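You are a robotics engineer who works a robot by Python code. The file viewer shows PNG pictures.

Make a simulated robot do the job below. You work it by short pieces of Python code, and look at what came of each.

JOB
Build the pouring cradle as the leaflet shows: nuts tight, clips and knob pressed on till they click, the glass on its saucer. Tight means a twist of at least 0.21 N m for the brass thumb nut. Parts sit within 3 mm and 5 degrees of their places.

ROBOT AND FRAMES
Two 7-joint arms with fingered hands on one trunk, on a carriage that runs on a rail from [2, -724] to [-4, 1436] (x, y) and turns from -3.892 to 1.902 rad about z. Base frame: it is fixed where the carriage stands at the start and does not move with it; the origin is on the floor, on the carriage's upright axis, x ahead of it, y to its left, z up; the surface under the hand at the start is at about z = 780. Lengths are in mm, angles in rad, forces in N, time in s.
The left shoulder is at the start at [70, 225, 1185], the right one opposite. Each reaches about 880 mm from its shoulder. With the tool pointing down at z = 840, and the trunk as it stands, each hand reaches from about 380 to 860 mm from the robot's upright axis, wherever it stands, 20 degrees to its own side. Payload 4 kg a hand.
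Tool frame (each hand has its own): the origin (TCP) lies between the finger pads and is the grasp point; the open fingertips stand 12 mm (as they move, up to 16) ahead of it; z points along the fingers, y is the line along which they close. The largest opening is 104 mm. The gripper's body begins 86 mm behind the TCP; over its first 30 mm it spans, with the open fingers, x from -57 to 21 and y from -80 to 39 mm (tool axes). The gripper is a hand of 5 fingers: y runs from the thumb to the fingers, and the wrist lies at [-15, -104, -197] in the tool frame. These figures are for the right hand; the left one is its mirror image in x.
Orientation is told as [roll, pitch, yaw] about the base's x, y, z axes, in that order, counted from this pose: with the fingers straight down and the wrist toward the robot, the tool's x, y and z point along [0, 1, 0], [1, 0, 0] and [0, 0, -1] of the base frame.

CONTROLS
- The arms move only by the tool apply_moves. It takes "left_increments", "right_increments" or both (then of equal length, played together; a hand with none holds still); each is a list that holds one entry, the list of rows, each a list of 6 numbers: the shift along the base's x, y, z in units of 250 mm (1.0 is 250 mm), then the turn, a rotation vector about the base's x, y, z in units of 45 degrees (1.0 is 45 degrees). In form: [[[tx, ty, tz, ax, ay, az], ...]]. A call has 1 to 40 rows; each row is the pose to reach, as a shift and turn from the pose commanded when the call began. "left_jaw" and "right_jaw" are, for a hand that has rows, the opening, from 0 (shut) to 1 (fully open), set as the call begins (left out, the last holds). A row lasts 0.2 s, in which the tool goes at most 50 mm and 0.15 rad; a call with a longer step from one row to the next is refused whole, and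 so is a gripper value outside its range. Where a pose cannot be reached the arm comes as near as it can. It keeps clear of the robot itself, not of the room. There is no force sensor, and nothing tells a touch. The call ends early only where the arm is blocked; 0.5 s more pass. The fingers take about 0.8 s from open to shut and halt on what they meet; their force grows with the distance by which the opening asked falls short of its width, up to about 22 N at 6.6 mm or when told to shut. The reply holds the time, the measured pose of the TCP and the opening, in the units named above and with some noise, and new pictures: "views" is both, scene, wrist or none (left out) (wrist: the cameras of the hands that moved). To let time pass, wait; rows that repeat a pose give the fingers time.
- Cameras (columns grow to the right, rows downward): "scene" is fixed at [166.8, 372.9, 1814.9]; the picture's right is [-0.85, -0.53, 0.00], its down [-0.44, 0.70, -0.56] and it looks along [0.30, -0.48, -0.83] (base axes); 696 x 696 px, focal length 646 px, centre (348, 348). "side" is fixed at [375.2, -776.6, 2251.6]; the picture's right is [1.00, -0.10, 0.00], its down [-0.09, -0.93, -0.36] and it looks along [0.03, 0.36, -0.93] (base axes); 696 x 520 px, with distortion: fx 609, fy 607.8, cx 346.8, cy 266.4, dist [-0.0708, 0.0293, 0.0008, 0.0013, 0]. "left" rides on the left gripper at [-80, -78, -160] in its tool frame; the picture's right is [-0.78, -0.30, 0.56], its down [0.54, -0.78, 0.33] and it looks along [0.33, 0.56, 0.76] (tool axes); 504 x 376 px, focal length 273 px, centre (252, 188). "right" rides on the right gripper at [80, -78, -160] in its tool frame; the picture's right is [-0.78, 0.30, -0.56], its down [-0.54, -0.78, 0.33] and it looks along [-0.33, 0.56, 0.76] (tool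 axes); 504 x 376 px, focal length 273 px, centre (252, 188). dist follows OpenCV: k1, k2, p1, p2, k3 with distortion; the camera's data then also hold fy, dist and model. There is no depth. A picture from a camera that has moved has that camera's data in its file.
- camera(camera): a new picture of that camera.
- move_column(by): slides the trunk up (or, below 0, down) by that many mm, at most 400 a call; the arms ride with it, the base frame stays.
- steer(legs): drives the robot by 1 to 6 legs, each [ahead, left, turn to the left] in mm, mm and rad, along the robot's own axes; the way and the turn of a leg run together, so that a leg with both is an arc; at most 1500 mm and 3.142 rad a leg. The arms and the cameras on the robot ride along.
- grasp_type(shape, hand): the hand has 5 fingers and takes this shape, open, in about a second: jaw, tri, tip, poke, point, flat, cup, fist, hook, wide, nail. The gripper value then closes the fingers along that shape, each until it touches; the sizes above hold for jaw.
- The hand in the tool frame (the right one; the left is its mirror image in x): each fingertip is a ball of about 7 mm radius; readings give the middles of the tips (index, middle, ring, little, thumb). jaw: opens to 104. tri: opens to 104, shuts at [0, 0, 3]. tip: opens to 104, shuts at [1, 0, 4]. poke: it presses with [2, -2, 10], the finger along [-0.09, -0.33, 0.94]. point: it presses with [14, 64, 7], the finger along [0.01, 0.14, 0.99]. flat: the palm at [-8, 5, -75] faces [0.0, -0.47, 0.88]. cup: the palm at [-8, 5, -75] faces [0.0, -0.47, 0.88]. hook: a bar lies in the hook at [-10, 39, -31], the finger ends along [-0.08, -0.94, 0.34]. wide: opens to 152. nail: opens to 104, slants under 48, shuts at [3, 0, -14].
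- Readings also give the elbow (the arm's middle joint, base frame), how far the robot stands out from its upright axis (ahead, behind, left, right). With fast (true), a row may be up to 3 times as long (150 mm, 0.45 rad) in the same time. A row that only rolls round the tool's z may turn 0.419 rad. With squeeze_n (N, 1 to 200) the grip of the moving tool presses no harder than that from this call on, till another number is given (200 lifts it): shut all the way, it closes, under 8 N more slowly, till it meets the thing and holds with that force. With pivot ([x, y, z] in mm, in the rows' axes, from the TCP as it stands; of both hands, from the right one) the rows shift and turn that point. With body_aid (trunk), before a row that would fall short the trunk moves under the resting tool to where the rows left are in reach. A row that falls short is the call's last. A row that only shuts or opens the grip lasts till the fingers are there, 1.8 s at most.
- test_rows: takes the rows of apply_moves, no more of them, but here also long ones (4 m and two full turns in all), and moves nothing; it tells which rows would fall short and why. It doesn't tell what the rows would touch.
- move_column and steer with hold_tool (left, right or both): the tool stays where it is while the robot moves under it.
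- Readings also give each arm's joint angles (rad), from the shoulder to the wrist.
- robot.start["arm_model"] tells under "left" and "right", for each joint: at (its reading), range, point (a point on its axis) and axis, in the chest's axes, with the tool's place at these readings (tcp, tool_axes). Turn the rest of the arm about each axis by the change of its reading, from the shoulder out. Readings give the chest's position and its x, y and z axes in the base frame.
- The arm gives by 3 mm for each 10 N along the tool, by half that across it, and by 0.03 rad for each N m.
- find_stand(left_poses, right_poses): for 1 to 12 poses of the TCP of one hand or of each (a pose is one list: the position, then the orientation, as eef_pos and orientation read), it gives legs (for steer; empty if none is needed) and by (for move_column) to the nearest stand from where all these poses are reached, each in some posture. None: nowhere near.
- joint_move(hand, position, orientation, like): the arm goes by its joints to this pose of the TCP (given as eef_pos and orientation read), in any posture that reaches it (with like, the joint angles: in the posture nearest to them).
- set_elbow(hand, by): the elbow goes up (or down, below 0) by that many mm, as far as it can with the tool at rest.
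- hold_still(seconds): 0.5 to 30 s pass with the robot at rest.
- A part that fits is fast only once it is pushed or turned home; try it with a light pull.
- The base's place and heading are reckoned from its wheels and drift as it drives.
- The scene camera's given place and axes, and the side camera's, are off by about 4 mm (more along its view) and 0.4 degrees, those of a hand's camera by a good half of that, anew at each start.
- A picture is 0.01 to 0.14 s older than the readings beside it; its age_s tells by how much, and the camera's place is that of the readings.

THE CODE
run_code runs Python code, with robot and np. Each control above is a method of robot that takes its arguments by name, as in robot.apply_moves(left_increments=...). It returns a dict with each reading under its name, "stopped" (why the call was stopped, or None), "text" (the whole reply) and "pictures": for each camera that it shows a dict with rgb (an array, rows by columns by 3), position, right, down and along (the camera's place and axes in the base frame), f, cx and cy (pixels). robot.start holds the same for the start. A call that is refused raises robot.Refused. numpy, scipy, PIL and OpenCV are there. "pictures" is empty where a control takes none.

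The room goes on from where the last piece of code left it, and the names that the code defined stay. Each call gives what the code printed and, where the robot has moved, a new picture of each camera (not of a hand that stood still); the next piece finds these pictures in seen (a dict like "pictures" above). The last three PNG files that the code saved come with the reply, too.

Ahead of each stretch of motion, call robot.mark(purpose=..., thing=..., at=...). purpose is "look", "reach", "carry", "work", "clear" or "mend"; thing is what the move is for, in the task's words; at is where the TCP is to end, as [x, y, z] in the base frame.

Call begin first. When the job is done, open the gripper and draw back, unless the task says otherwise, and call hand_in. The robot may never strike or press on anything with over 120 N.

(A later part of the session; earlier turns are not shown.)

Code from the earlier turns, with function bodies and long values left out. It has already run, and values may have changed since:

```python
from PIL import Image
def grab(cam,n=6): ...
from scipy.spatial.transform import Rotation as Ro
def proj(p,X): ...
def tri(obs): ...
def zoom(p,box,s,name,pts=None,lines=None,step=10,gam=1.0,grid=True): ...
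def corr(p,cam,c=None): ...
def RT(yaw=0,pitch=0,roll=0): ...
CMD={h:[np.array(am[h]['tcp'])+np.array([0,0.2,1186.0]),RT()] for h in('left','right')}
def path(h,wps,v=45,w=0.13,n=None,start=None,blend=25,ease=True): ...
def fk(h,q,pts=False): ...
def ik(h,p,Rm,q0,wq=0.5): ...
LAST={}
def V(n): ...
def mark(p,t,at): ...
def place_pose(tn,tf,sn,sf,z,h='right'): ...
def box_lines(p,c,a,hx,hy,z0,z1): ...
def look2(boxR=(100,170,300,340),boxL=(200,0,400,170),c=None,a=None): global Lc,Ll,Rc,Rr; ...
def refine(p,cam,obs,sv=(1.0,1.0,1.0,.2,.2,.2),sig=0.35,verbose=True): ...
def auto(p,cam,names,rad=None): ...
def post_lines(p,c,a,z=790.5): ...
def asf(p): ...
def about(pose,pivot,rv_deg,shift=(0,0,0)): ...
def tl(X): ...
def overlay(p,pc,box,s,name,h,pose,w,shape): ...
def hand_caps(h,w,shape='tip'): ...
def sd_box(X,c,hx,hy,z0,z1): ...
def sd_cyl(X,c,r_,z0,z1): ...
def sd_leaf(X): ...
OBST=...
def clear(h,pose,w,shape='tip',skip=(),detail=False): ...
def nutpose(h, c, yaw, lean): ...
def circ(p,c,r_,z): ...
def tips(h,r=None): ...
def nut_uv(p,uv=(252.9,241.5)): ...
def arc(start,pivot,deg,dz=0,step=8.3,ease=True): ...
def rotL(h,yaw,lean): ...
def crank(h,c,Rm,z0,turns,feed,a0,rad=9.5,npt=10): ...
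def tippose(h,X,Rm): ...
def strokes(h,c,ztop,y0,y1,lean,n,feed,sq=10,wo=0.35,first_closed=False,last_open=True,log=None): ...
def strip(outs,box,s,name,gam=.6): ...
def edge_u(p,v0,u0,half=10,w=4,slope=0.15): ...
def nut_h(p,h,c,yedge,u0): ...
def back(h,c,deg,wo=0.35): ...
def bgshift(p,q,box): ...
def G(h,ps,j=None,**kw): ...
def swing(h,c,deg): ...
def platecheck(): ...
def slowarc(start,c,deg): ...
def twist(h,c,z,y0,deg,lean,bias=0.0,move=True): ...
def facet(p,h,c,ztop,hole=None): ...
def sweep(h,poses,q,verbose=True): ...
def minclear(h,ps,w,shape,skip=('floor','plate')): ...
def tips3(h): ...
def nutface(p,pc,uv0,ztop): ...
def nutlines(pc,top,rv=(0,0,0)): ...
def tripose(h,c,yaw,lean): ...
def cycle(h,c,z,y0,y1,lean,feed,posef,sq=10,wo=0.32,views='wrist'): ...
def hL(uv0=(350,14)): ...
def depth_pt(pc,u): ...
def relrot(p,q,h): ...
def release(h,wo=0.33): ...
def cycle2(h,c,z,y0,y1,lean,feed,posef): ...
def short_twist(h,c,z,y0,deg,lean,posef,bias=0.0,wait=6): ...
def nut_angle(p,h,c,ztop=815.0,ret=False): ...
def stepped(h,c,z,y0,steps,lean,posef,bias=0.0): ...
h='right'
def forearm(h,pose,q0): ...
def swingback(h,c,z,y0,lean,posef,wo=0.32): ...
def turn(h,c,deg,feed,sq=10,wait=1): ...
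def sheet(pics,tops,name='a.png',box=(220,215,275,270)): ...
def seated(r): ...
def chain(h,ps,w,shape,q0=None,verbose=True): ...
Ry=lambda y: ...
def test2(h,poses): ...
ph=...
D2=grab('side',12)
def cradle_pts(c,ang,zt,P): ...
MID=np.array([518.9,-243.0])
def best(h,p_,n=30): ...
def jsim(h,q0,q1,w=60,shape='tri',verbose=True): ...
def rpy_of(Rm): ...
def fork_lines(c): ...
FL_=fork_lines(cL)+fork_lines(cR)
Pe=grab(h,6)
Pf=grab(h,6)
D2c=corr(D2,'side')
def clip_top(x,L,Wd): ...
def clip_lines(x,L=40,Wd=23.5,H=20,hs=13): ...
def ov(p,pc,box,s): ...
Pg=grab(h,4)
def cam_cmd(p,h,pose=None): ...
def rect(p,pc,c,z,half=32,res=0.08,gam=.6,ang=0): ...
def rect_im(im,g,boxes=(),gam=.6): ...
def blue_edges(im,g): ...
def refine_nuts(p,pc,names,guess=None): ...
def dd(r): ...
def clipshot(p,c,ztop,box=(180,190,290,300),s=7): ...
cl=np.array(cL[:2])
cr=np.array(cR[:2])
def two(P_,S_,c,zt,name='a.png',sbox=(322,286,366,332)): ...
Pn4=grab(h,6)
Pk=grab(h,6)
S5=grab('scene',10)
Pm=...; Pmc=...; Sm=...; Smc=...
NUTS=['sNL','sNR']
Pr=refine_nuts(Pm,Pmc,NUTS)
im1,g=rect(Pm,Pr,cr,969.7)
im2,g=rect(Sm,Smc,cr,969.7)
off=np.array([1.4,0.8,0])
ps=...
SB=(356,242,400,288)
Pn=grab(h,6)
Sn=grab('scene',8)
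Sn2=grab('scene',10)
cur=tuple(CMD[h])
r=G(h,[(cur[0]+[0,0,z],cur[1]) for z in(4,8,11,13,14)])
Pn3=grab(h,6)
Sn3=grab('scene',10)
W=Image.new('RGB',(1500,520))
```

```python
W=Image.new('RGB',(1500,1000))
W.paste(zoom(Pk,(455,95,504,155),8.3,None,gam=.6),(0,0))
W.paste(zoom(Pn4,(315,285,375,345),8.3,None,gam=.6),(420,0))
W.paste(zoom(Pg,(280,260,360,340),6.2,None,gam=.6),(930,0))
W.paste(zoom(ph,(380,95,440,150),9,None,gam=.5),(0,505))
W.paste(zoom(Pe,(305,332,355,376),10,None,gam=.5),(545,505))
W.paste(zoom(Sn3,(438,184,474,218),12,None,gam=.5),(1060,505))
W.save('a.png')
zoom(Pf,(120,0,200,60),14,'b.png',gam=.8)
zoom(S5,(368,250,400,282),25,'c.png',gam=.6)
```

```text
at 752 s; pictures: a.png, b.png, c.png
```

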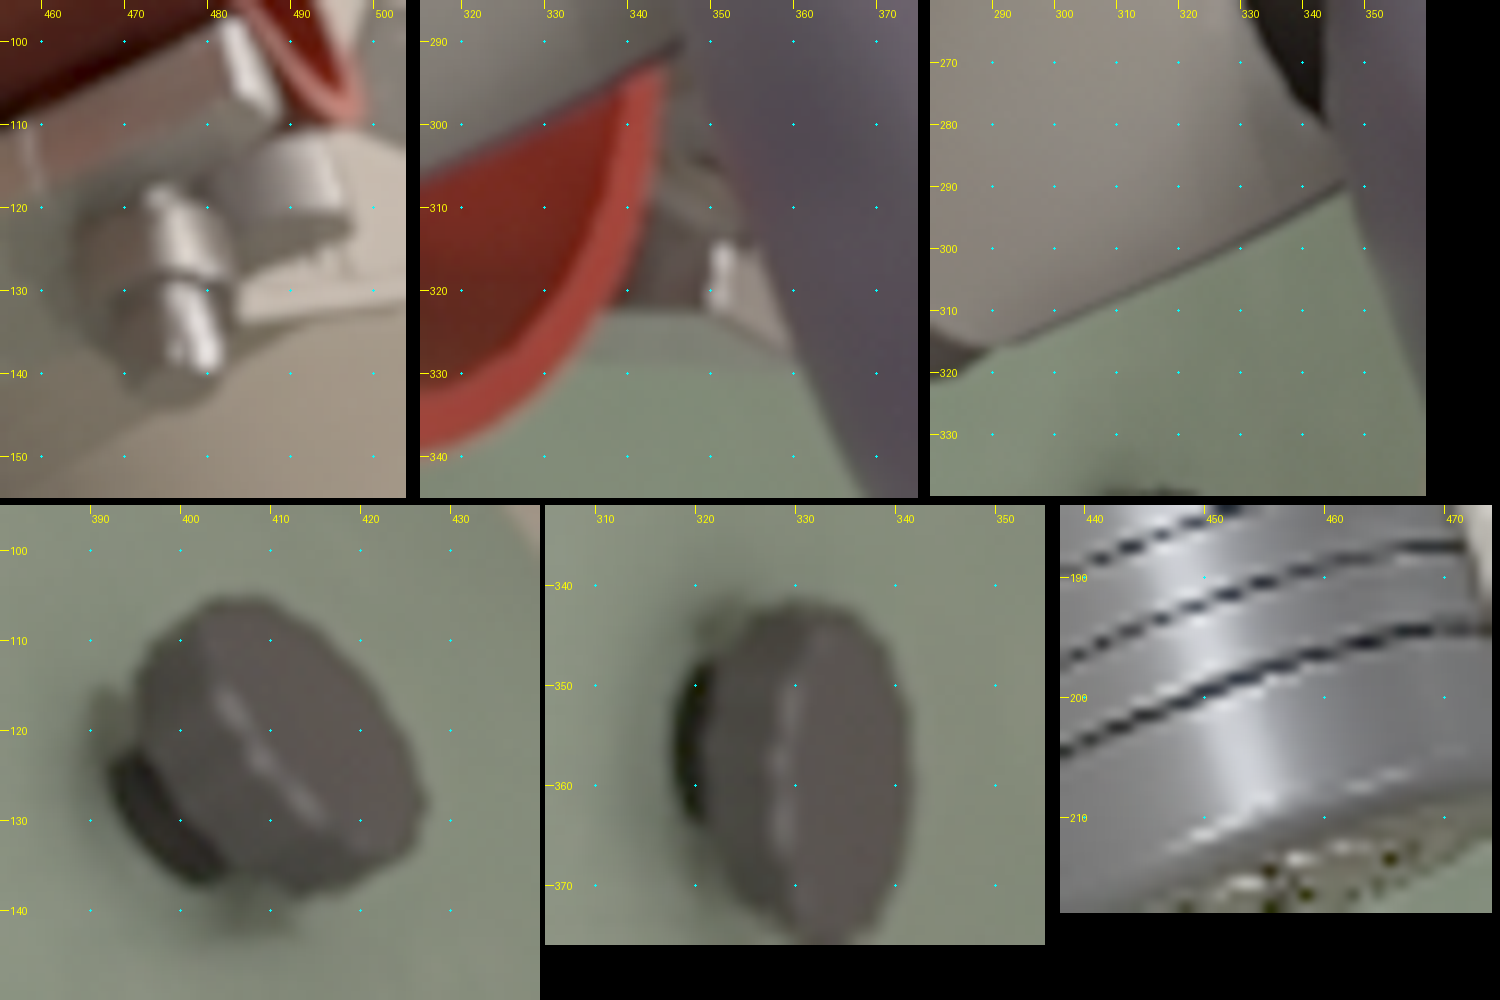

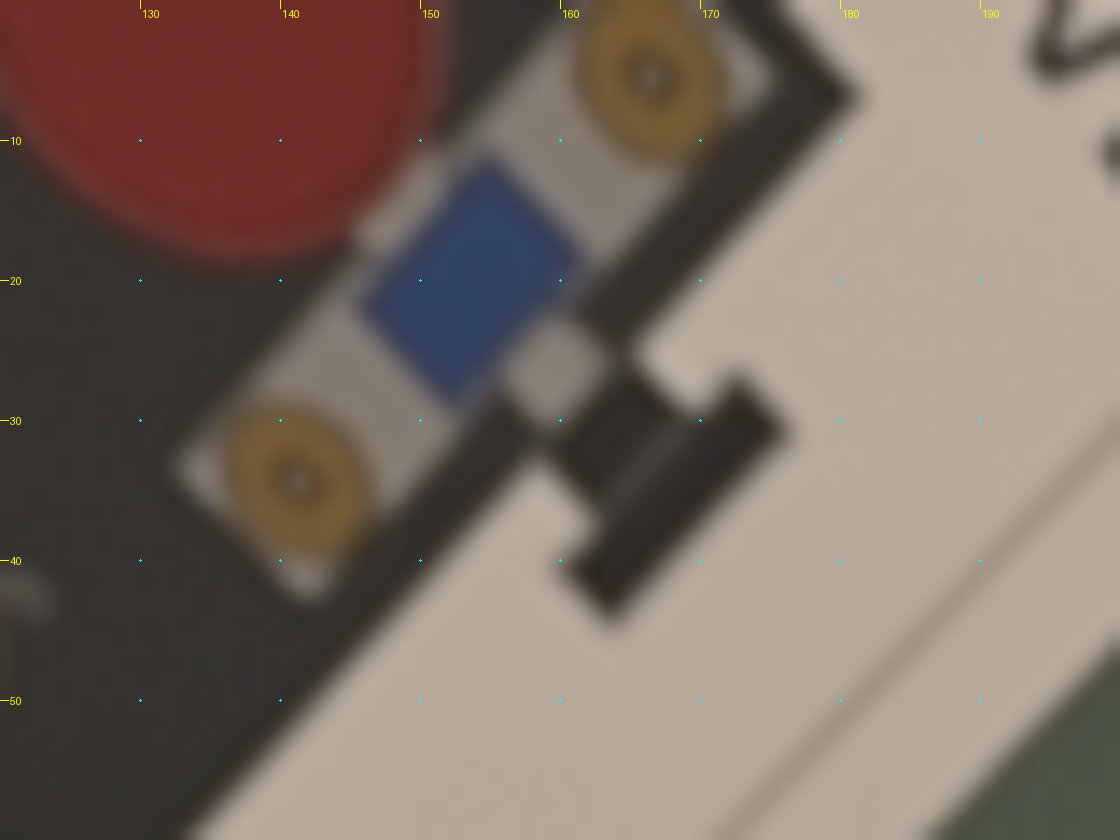

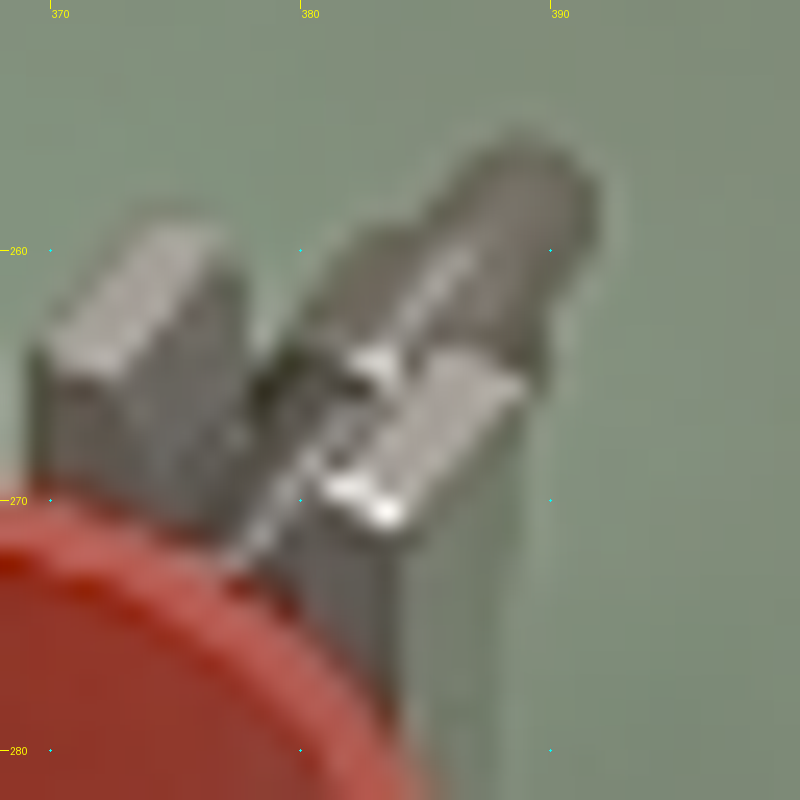

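```python
S5c=corr(S5,'scene')
zz=zoom(S5,(438,184,474,218),12,None,gam=.5)
def knob_lines(c,axis,ref,P,ph0=0):
    """c: centre of the outer (disc) face; axis: from the disc toward the hub"""
    a=np.array(axis,float); u=np.array(ref,float); v=np.cross(a,u); c=np.array(c,float)
    t=np.radians(ph0+15+np.arange(13)*30.)[:,None]; t2=np.linspace(0,2*np.pi,37)[:,None]
    return [c+d*a+P['R']*(np.cos(t)*u+np.sin(t)*v) for d in(0,P['t'])]+[c+d*a+P['r']*(np.cos(t2)*u+np.sin(t2)*v) for d in(P['t'],P['H'])]
T_,e=tri([(S5c,(455.0,197.6)),(D2c,(409.1,443.5)),(corr(ph,h),(414.3,119.5))]); print(T_,e)
KP=dict(R=27.5,t=13,r=13.5,H=T_[2]-781.5)
Lk=knob_lines(T_,[0,0,-1],[1,0,0],KP,0)
W=Image.new('RGB',(1500,1000))
W.paste(zoom(ph,(380,95,440,150),9,None,gam=.5,lines=[proj(corr(ph,h),L) for L in Lk],grid=False),(0,0))
W.paste(zoom(Pe,(305,332,355,376),10,None,gam=.5,lines=[proj(corr(Pe,h),L) for L in Lk],grid=False),(545,0))
W.paste(zoom(S5,(438,184,474,218),12,None,gam=.5,lines=[proj(S5c,L) for L in Lk],grid=False),(1060,0))
W.paste(zoom(D2,(392,426,426,460),14,None,gam=.5,lines=[proj(D2c,L) for L in Lk],grid=False),(0,505))
def axle_lines(x=519.0,z=923.3,ys=(-317,-331,-345)):
    t=np.linspace(0,2*np.pi,37); C=lambda y,r_:np.c_[x+r_*np.cos(t),0*t+y,z+r_*np.sin(t)]
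    return [C(ys[0],9),C(ys[1],9),C(ys[1],6),C(ys[2],6)]
La=axle_lines()
W.paste(zoom(S5,(368,250,400,282),15,None,gam=.6,lines=[proj(S5c,L) for L in La],grid=False),(490,505))
W.paste(zoom(Pk,(455,100,504,155),9,None,gam=.6,lines=[proj(corr(Pk,h),L) for L in La+FL_],grid=False),(990,505))
W.save('a.png')
```

```text
[ 524.83 -665.75  808.98] [array([0.7, 0.5]), array([-0.1,  0. ]), array([-0.5, -1.4])]
at 752 s; pictures: a.png
```

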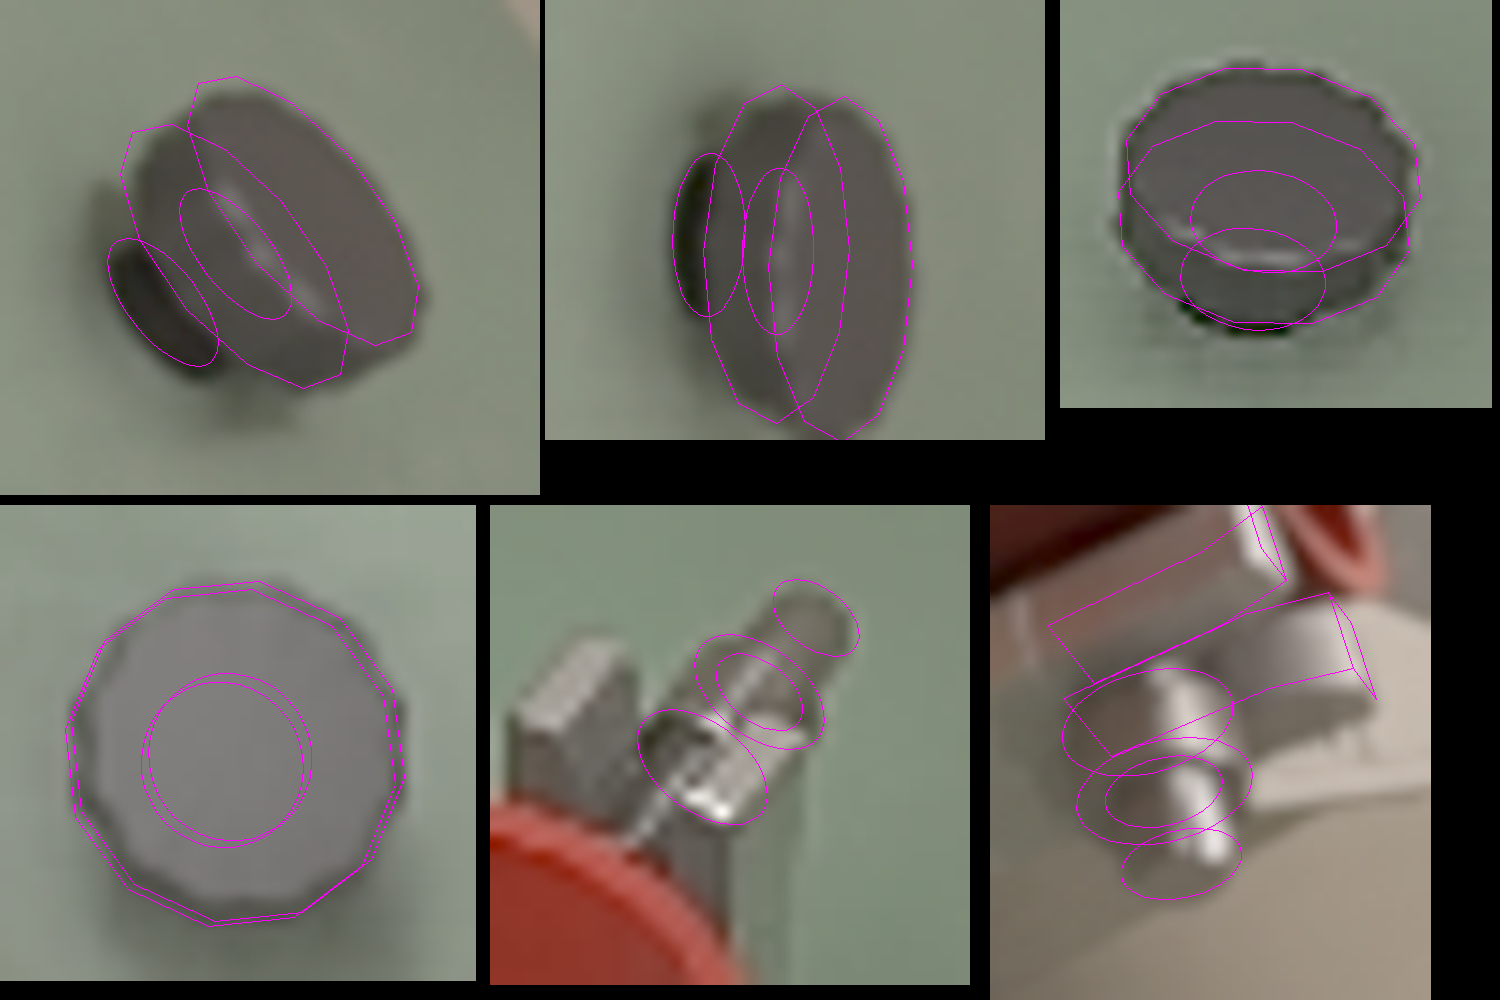

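```python
KC=np.array([524.8,-665.9,809.0]); KP.update(R=26.8,r=14,H=27.8); AX=np.array([519.0,923.3])
Qx=Ro.from_euler('x',90,degrees=True).as_matrix()
def side_pose(y,ya,x=None,z=None):
    """pinch point on the axle's line at y; tool z along +Y"""
    Rm=Qx@RT(ya); return np.array([AX[0] if x is None else x,y,AX[1] if z is None else z])-Rm@np.array([0,0,3.3]),Rm
OBST['cradle']=lambda X: np.maximum(np.hypot(X[:,0]-MID[0],X[:,1]-MID[1])-43,X[:,2]-941)
cur=tuple(CMD[h])
for ya in(0,-30,-60,-90):
    pk=tripose(h,KC-[0,0,6.5],ya,0); hv=side_pose(-380,ya); en=side_pose(-345,ya)
    Rh=Ro.from_euler('x',45,degrees=True).as_matrix()@RT(ya)
    w=[(cur[0]+[0,0,40],cur[1]),(np.array([522,-480,960.]),RT(ya/2)),(pk[0]+[0,0,40],pk[1]),pk,(pk[0]+[0,0,40],pk[1]),(np.array([521,-540,915.]),Rh),(hv[0]-[0,40,0],hv[1]),hv,en]
    print(ya,test2(h,w)[:160].split('\n')[0]); ps=path(h,w,v=80,w=.25); q_=np.array(LAST['right_joint angles']); qs=[]
    for p_ in ps: q_,e=ik(h,p_[0],p_[1],q_); qs.append(q_)
    print('  end q',q_.round(2),'elbow',fk(h,q_,True)[2][3].round(),'max|q|',np.abs(qs).max(0).round(2),'clear',minclear(h,ps[3:],60,'tri',skip=()))
```

```text
0 every row is in reach
  end q [ 0.14  1.04 -0.36  1.32  2.86 -1.   -0.36] elbow [ 113. -514. 1012.] max|q| [1.66 1.53 1.78 2.12 2.86 1.22 0.98] clear (np.float64(28.6), 'floor', [9.0, 38.0, 3.0])
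-30 every row is in reach
  end q [ 0.43  1.29 -0.83  1.43  2.86 -0.86  0.16] elbow [ 128. -547. 1092.] max|q| [1.66 1.51 1.87 2.12 2.86 1.1  0.98] clear (np.float64(26.9), 'postR', [-9.0, 38.0, 3.0])
-60 every row is in reach
  end q [ 1.14  1.32 -1.58  1.4   2.72 -0.99  0.75] elbow [ 164. -549. 1143.] max|q| [1.66 1.46 1.85 2.12 2.74 1.19 1.41] clear (np.float64(24.6), 'postR', [-9.0, 38.0, 3.0])
-90 every row is in reach
  end q [ 1.13  1.2  -1.43  1.23  2.47 -1.36  1.33] elbow [ 199. -534. 1127.] max|q| [1.66 1.39 1.8  2.12 2.47 1.55 1.8 ] clear (np.float64(24.6), 'postR', [9.0, 38.0, 3.0])
at 752 s; pictures: scene, side
```

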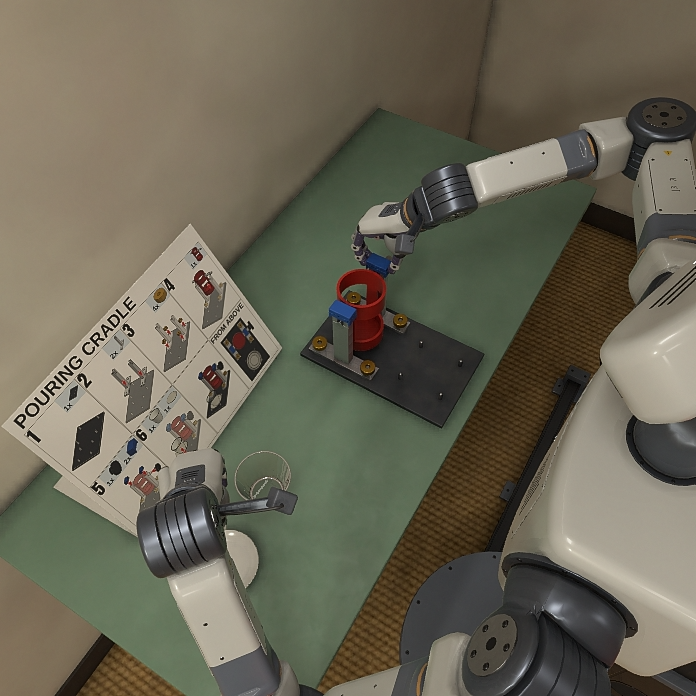

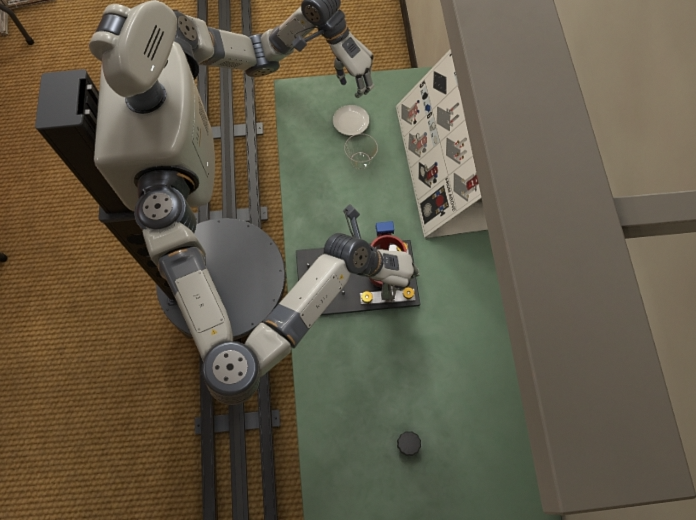

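```python
pk=tripose(h,KC-[0,0,6.5],0,0)
st=(cur[0]-[0,0,1.5],cur[1])
w1=[(cur[0]+[0,0,40],cur[1]),(np.array([521,-420,985.]),RT(0)),(np.array([524,-640,890.]),RT(0)),(pk[0]+[0,0,40],pk[1])]
p1=path(h,w1,v=45,w=.14,start=st,blend=16); print(minclear(h,p1[2:],72,'tri'))
mark('clear','blue clip',cur[0]+[0,0,40])
r=G(h,[st,st],0.58,quiet=True)
r=G(h,p1[:3],quiet=True)
mark('reach','black knob',pk[0])
r=G(h,p1[3:],0.7)
Pk=grab(h,6); Pkc=corr(Pk,h)
zoom(Pk,(180,200,280,300),10,'a.png',gam=.5,lines=[proj(Pkc,L) for L in knob_lines(KC,[0,0,-1],[1,0,0],KP,0)],grid=False)
S5=grab('scene',10); D5=grab('side',10); Lc=clip_lines([*cl,951,0],hs=13.5,H=20.5)+clip_lines([*cr,951,0],hs=13.5,H=20.5)+axle_lines()
W=Image.new('RGB',(1400,900))
W.paste(zoom(S5,(315,245,415,365),7,None,gam=.8,lines=[proj(corr(S5,'scene'),L) for L in Lc],grid=False),(0,0))
W.paste(zoom(D5,(350,210,430,310),8.7,None,gam=.8,lines=[proj(corr(D5,'side'),L) for L in Lc],grid=False),(700,0)); W.save('b.png')
```

```text
(np.float64(51.6), 'postR', [9.0, 44.0, 3.0])
t 756.4 stopped None chest [-0.7, -0.4, 1180.4]
right [ 524.8 -665.5  844.4] d [ 0.   0.4 -1.4] drot [ 0.    0.17 -0.23] w 71.8 q [1.335, 1.388, -1.749, 1.052, 2.122, -0.616, -0.607]
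at 756 s; pictures: scene, right, side, a.png, b.png
```

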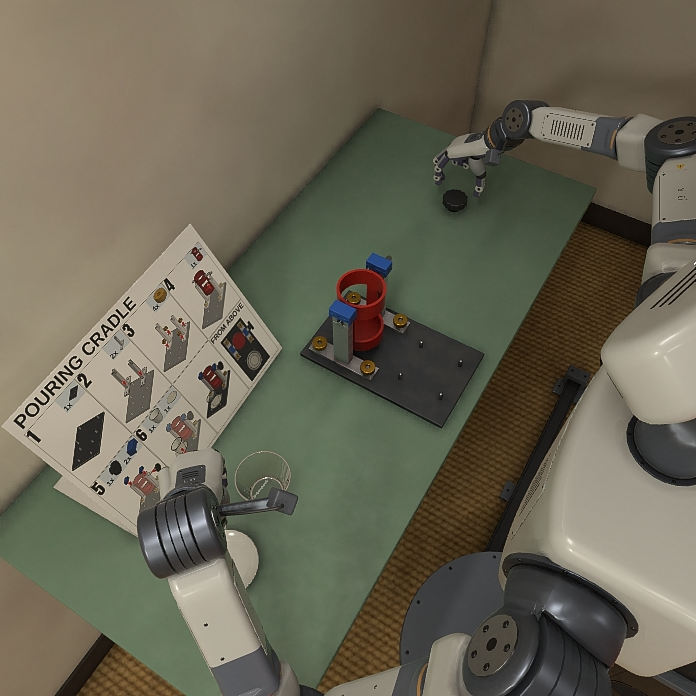

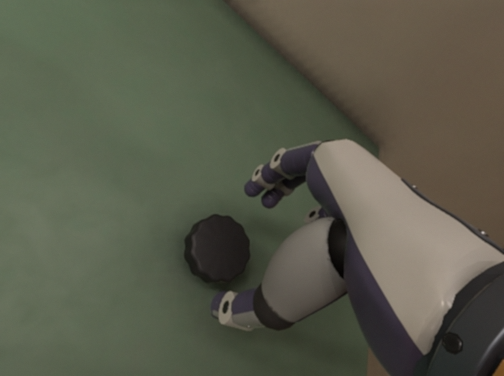

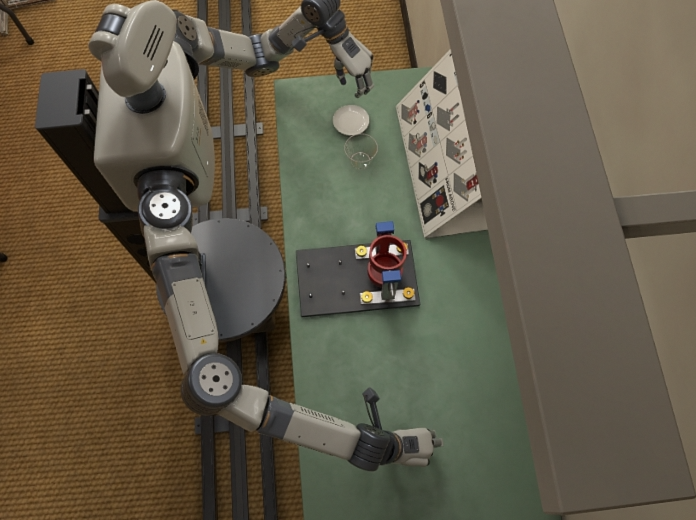

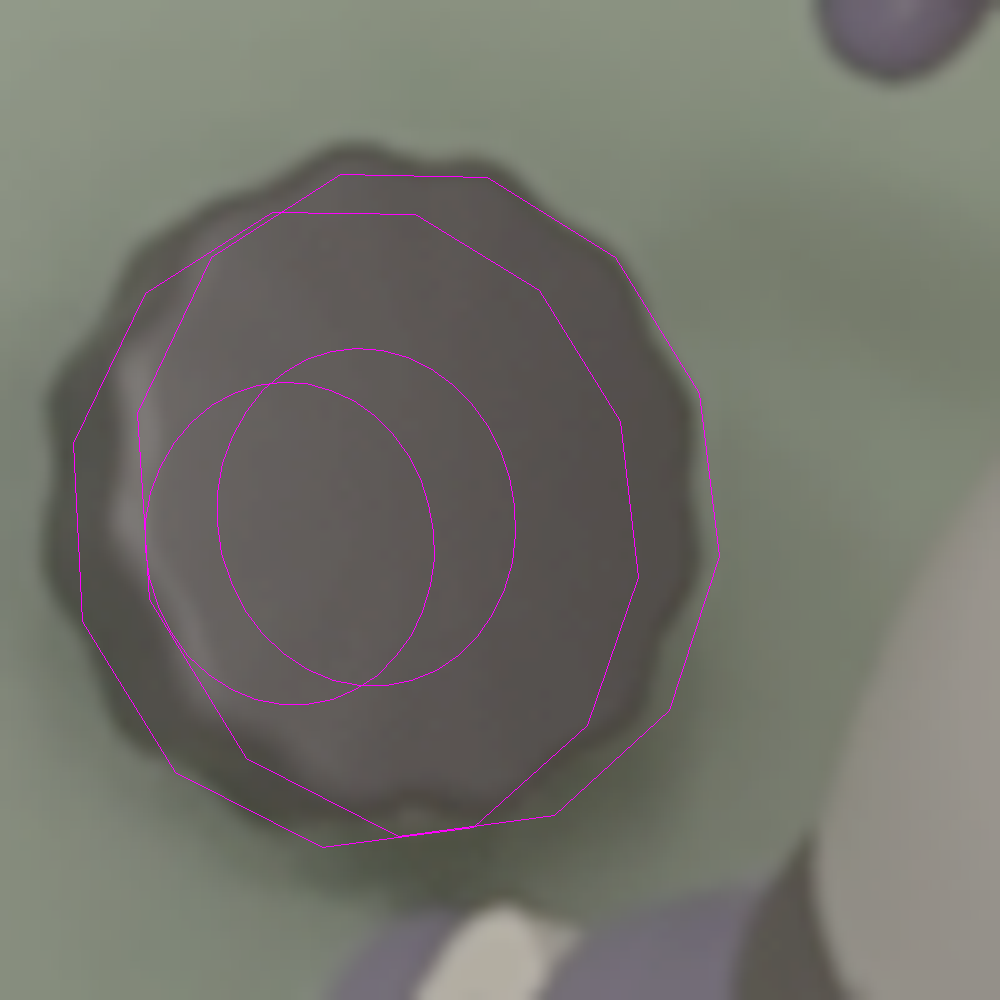

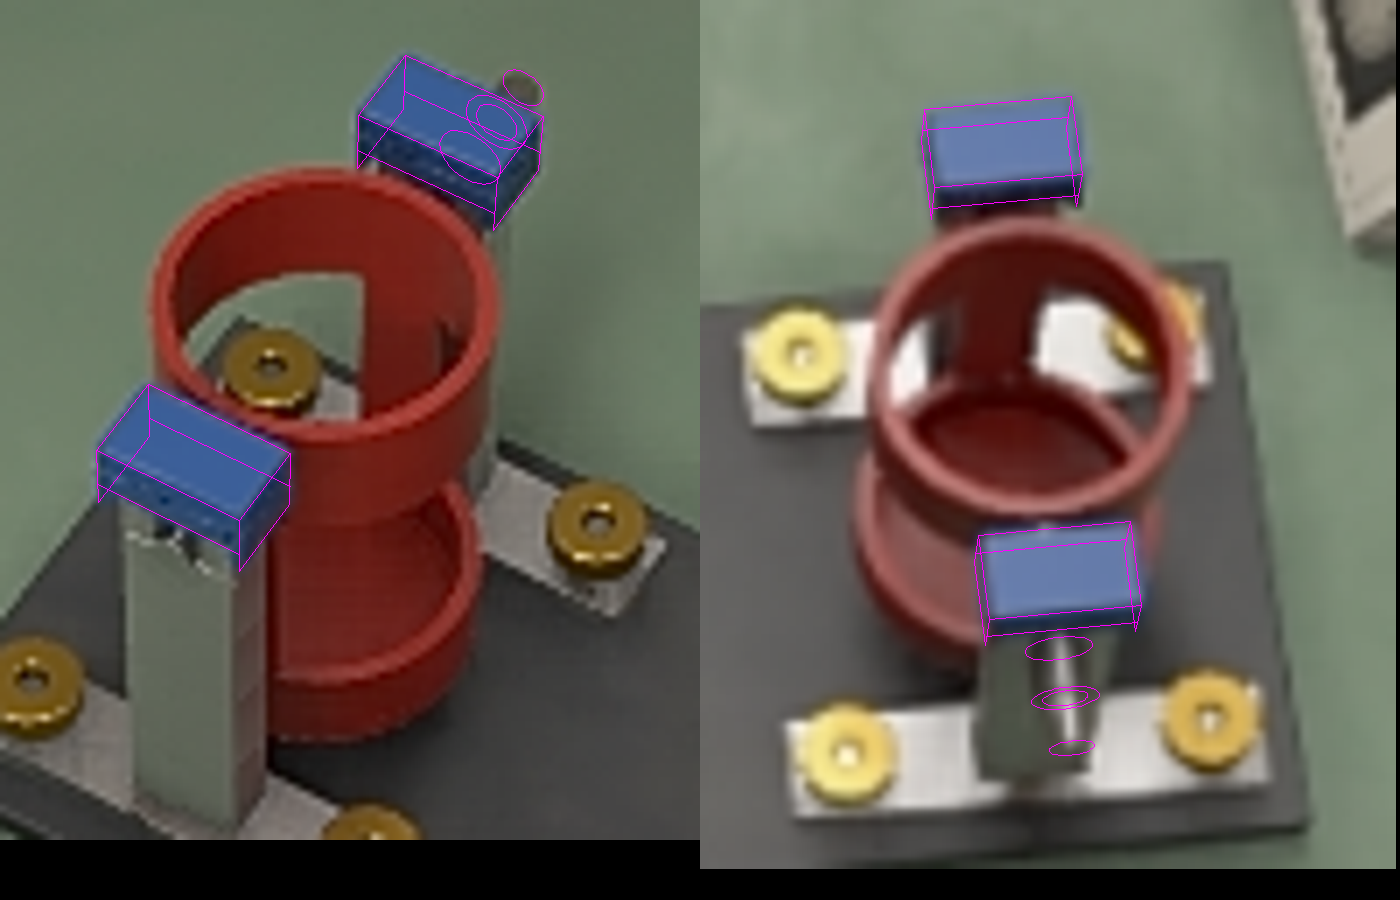

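```python
KC=np.array([525.2,-664.5,809.0])
pk=tripose(h,KC-[0,0,6.3],0,0)
r=G(h,path(h,[(pk[0]+[0,0,20],pk[1]),pk],v=16),quiet=True); Pa=grab(h,3)
r=G(h,[pk]*5,0.0,squeeze_n=200); print(r['right_fingertips'])
Pb=grab(h,8)
W=Image.new('RGB',(1500,750))
for i,p in enumerate((Pa,Pb)): W.paste(zoom(p,(190,185,300,295),6.8,None,gam=.5,lines=[proj(corr(p,h),L) for L in knob_lines(KC,[0,0,-1],[1,0,0],KP,0)],grid=False),(750*i,0))
W.save('a.png')
```

```text
t 760.1 stopped None chest [-0.6, -0.2, 1180.4]
right [ 524.8 -664.6  807. ] d [-0.4 -0.1  1. ] drot [-0.06  0.17 -0.23] w 41.9 q [1.216, 1.335, -1.726, 0.991, 2.238, -0.548, -0.705]
[[9.1, 29.2, 3.8], [-9.2, 29.0, 3.7], [-25.3, -7.3, -63.2], [-35.9, -7.1, -67.8], [0.0, -31.1, 3.0]]
at 760 s; pictures: scene, right, side, a.png
```

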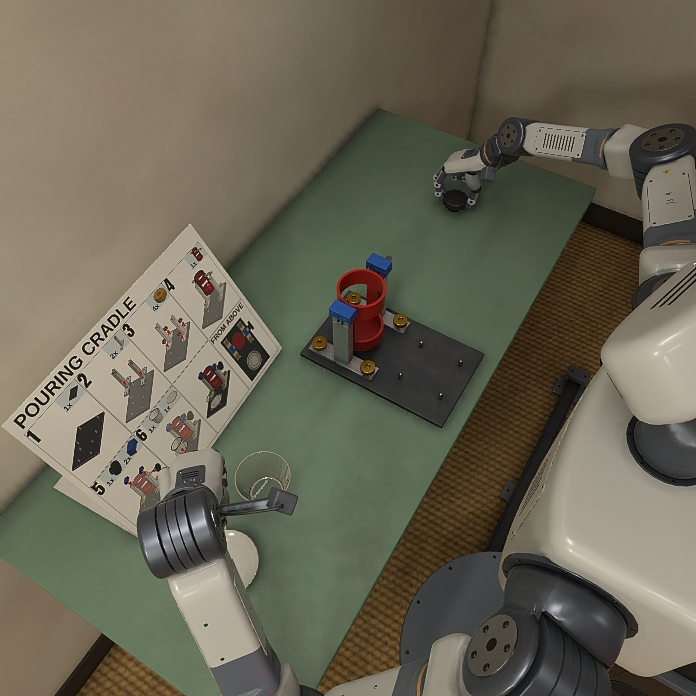

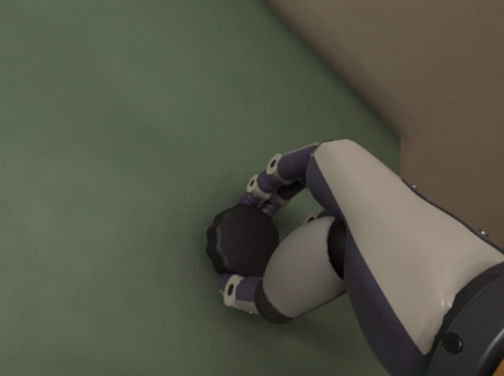

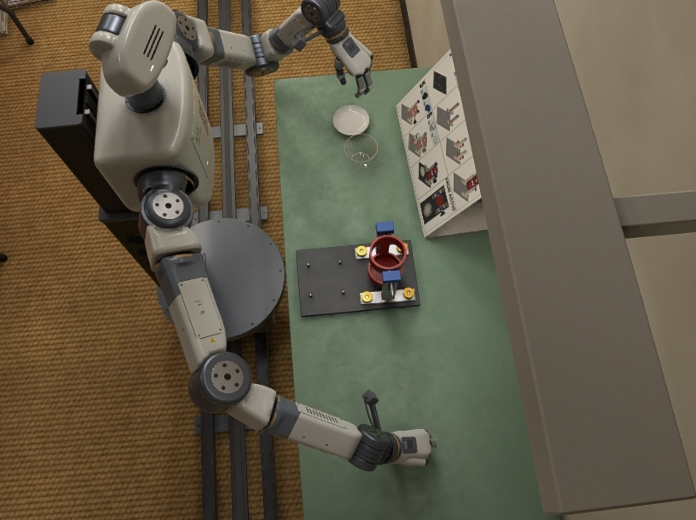

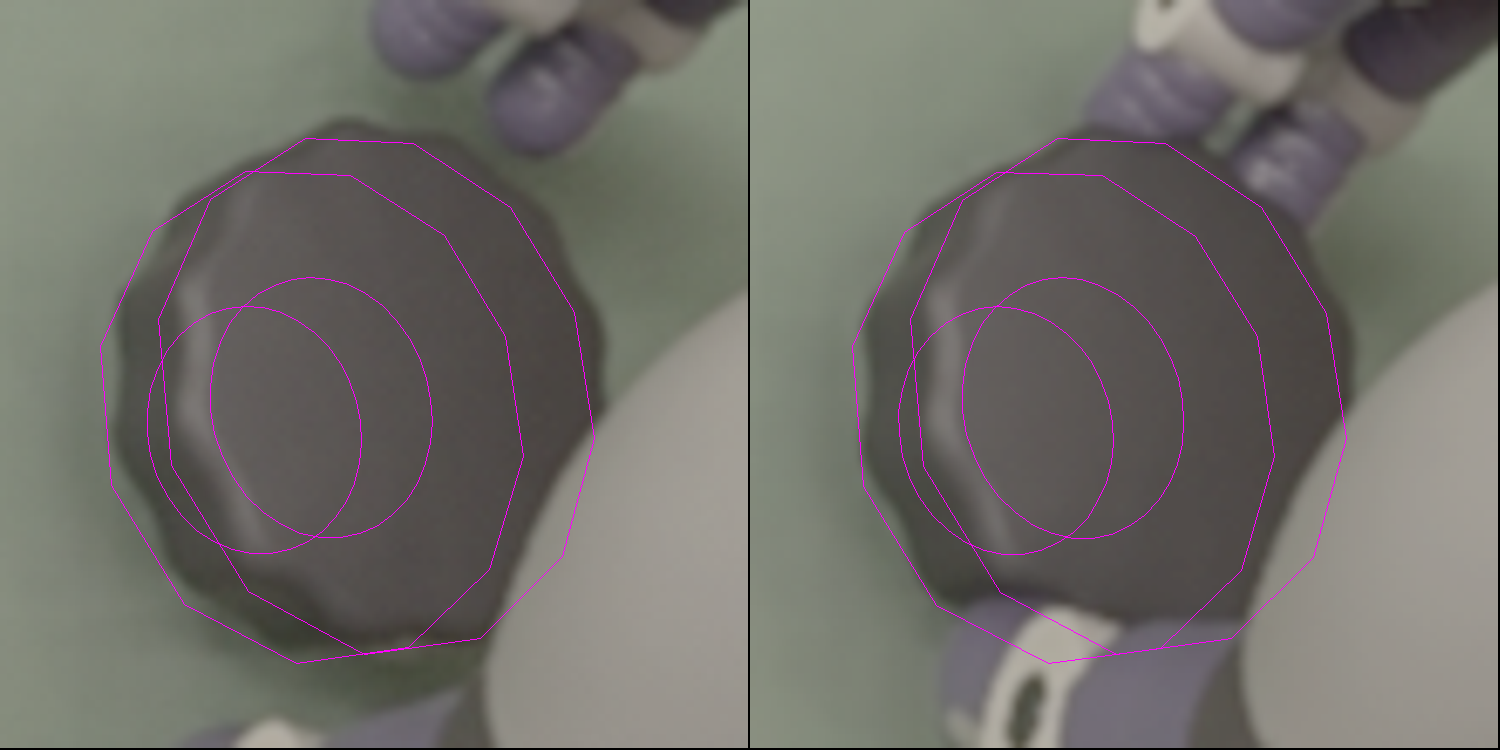

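```python
hv=side_pose(-378.5,0); Rh=lambda a:Ro.from_euler('x',a,degrees=True).as_matrix()@RT(0)
lift=[(pk[0]+[0,0,k],pk[1]) for k in(3,10)]
w2=[(pk[0]+[0,10,45],Rh(4)),(np.array([522,-560,900.]),Rh(45)),(hv[0]+[0,-60,0],Rh(86)),(hv[0]+[0,-25,0],hv[1]),hv]
ps=lift+path(h,w2,v=36,w=.135,start=lift[-1],blend=18)
print(len(ps),minclear(h,ps[2:],50,'tri',skip=())); t_=test2(h,ps+[side_pose(-340,0)]); print(t_[:200])
if 'every row' in t_:
    mark('carry','black knob',side_pose(-352.5,0)[0])
    r=G(h,ps); print(r['right_fingertips'])
    Pm=grab(h,8); Pmc=corr(Pm,h); Sm=grab('scene',12); Dm=grab('side',12); Smc=corr(Sm,'scene'); Dmc=corr(Dm,'side')
    Lk=knob_lines([AX[0],-384.8,AX[1]],[0,1,0],[1,0,0],KP,0); La=axle_lines()+clip_lines([*cr,951,0],hs=13.5,H=20.5)
    zoom(Pm,(140,170,300,310),7,'a.png',gam=.6,lines=[proj(Pmc,L) for L in Lk+La],grid=False)
    W=Image.new('RGB',(1500,800))
    W.paste(zoom(Sm,(365,222,425,286),12.4,None,gam=.7,lines=[proj(Smc,L) for L in Lk+La],grid=False),(0,0))
    W.paste(zoom(Dm,(370,270,420,323),15,None,gam=.7,lines=[proj(Dmc,L) for L in Lk+La],grid=False),(750,0)); W.save('b.png')
```

```text
18 (np.float64(32.2), 'floor', [-9.0, 32.0, 3.0])
every row is in reach
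right fingertips at the last pose, as now bent (base frame): [[548.0, -339.0, 932.0], [548.0, -339.0, 914.0], [512.0, -406.0, 898.0], [512.0, -411.0, 887.0], [488.0, -340.0, 923.
t 764.1 stopped None chest [-0.7, -0.4, 1180.1]
right [ 518.8 -382.4  923.9] d [-0.2 -0.6  0.6] drot [-0.05 -0.06  0.11] w 40.5 q [0.138, 1.009, -0.25, 1.227, 2.759, -1.11, -0.281]
[[9.1, 29.2, 3.8], [-7.7, 28.7, 4.3], [-25.1, -4.7, -64.7], [-36.0, -5.1, -70.4], [-1.1, -31.1, 2.9]]
at 764 s; pictures: scene, right, side, a.png, b.png
```

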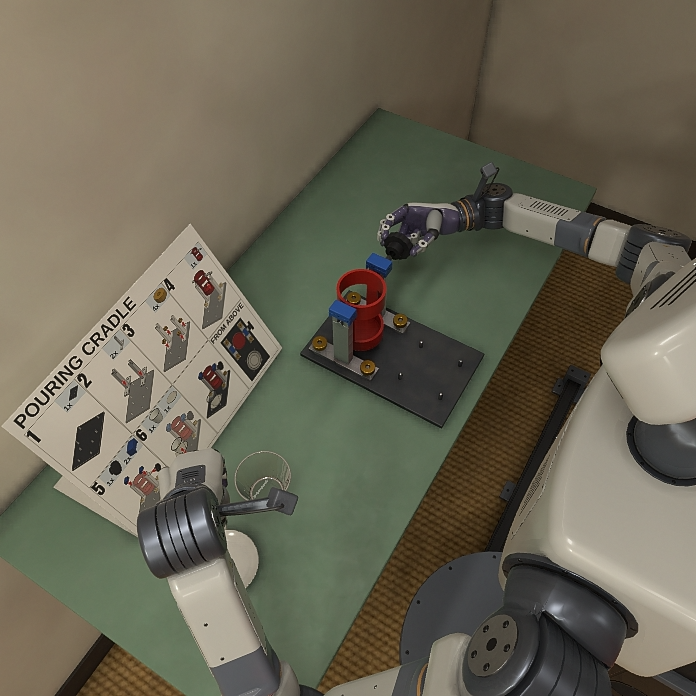

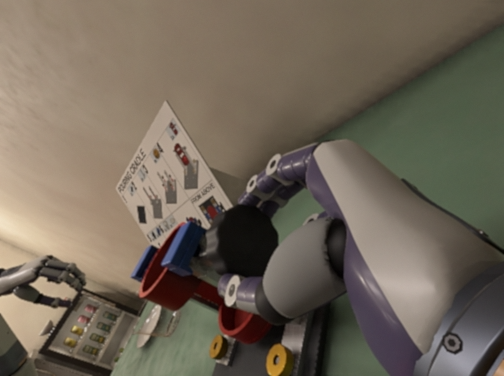

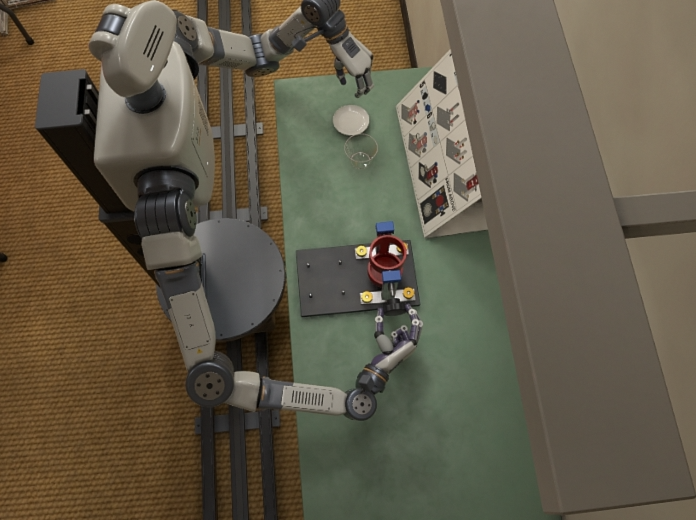

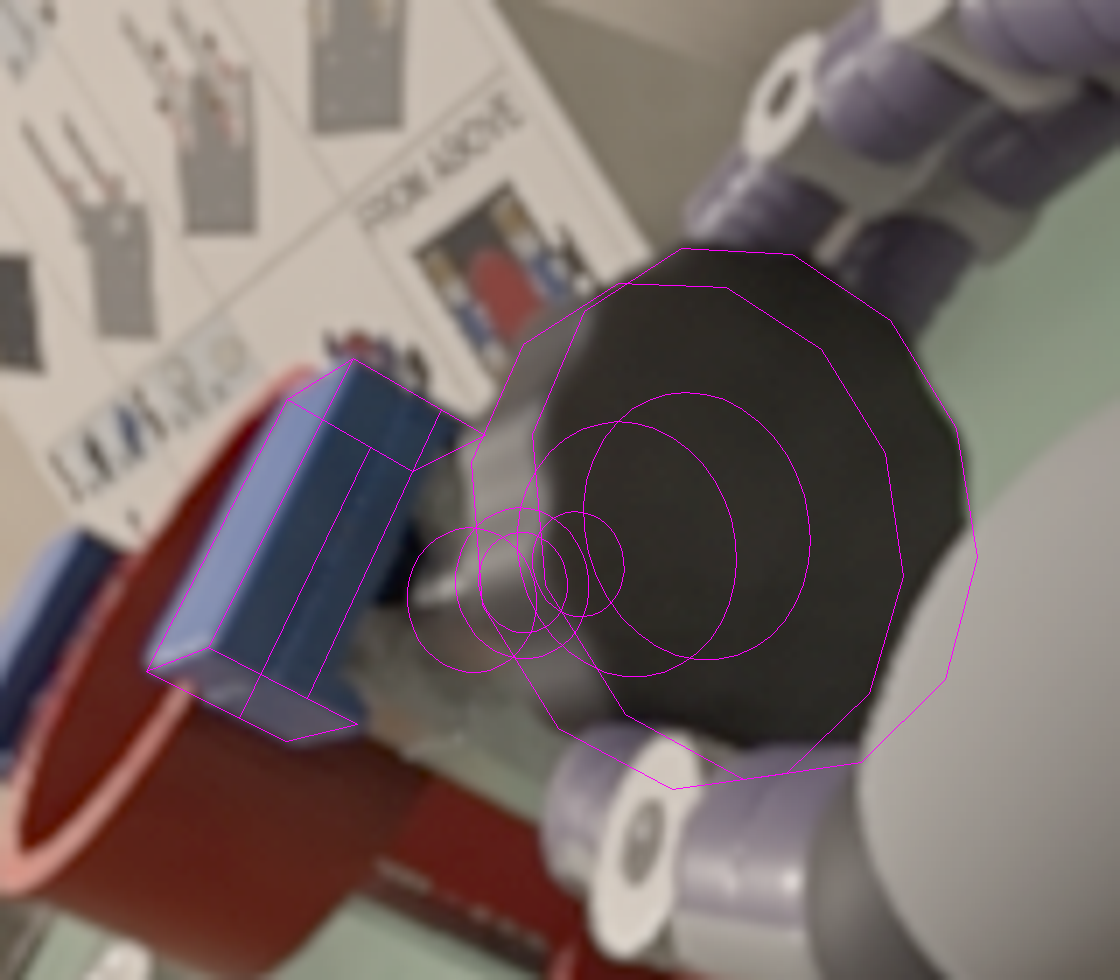

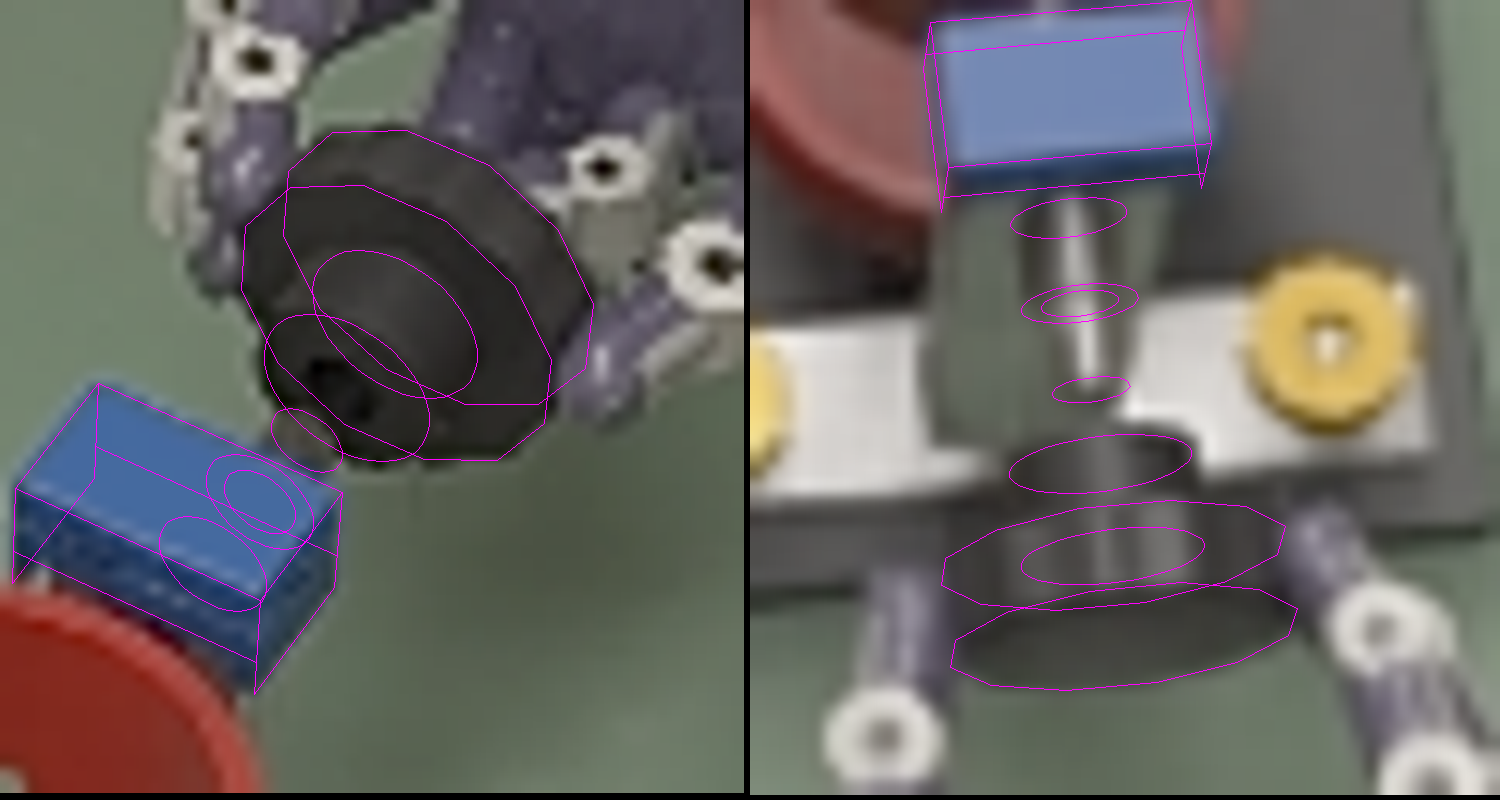

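```python
cur=tuple(CMD[h]); ky=-384.8
def kshot(ky,name='b.png'):
    P_=grab(h,6); S_=grab('scene',10); D_=grab('side',10)
    Lk=knob_lines([AX[0],ky,AX[1]],[0,1,0],[1,0,0],KP,0); La=axle_lines()+clip_lines([*cr,951,0],hs=13.5,H=20.5)
    W=Image.new('RGB',(1700,620))
    W.paste(zoom(S_,(362,230,418,290),10,None,gam=.7,lines=[proj(corr(S_,'scene'),L) for L in Lk+La],grid=False),(0,0))
    W.paste(zoom(D_,(370,268,416,318),12,None,gam=.7,lines=[proj(corr(D_,'side'),L) for L in Lk+La],grid=False),(565,0))
    W.paste(zoom(P_,(165,175,293,311),4.5,None,gam=.7,lines=[proj(corr(P_,h),L) for L in Lk+La],grid=False),(1120,0)); W.save(name); return P_,S_,D_
KP.update(H=30,r=14.5)
r=G(h,[(cur[0]+[0,y,0],cur[1]) for y in(2,5,8,10.5,13,15,16)]); print(r['right_fingertips'])
k1=kshot(ky+16)
```

```text
t 765.8 stopped None chest [-0.5, -0.4, 1180.1]
right [ 518.9 -366.   922. ] d [-0.1 -0.2 -1.3] drot [-0.16  0.06  0.11] w 40.6 q [0.084, 0.885, -0.052, 1.281, 2.534, -1.121, -0.154]
[[9.1, 29.2, 3.8], [-7.7, 28.7, 4.3], [-25.1, -4.7, -64.7], [-36.0, -5.1, -70.4], [-0.2, -31.2, 2.4]]
at 766 s; pictures: scene, right, side, b.png
```

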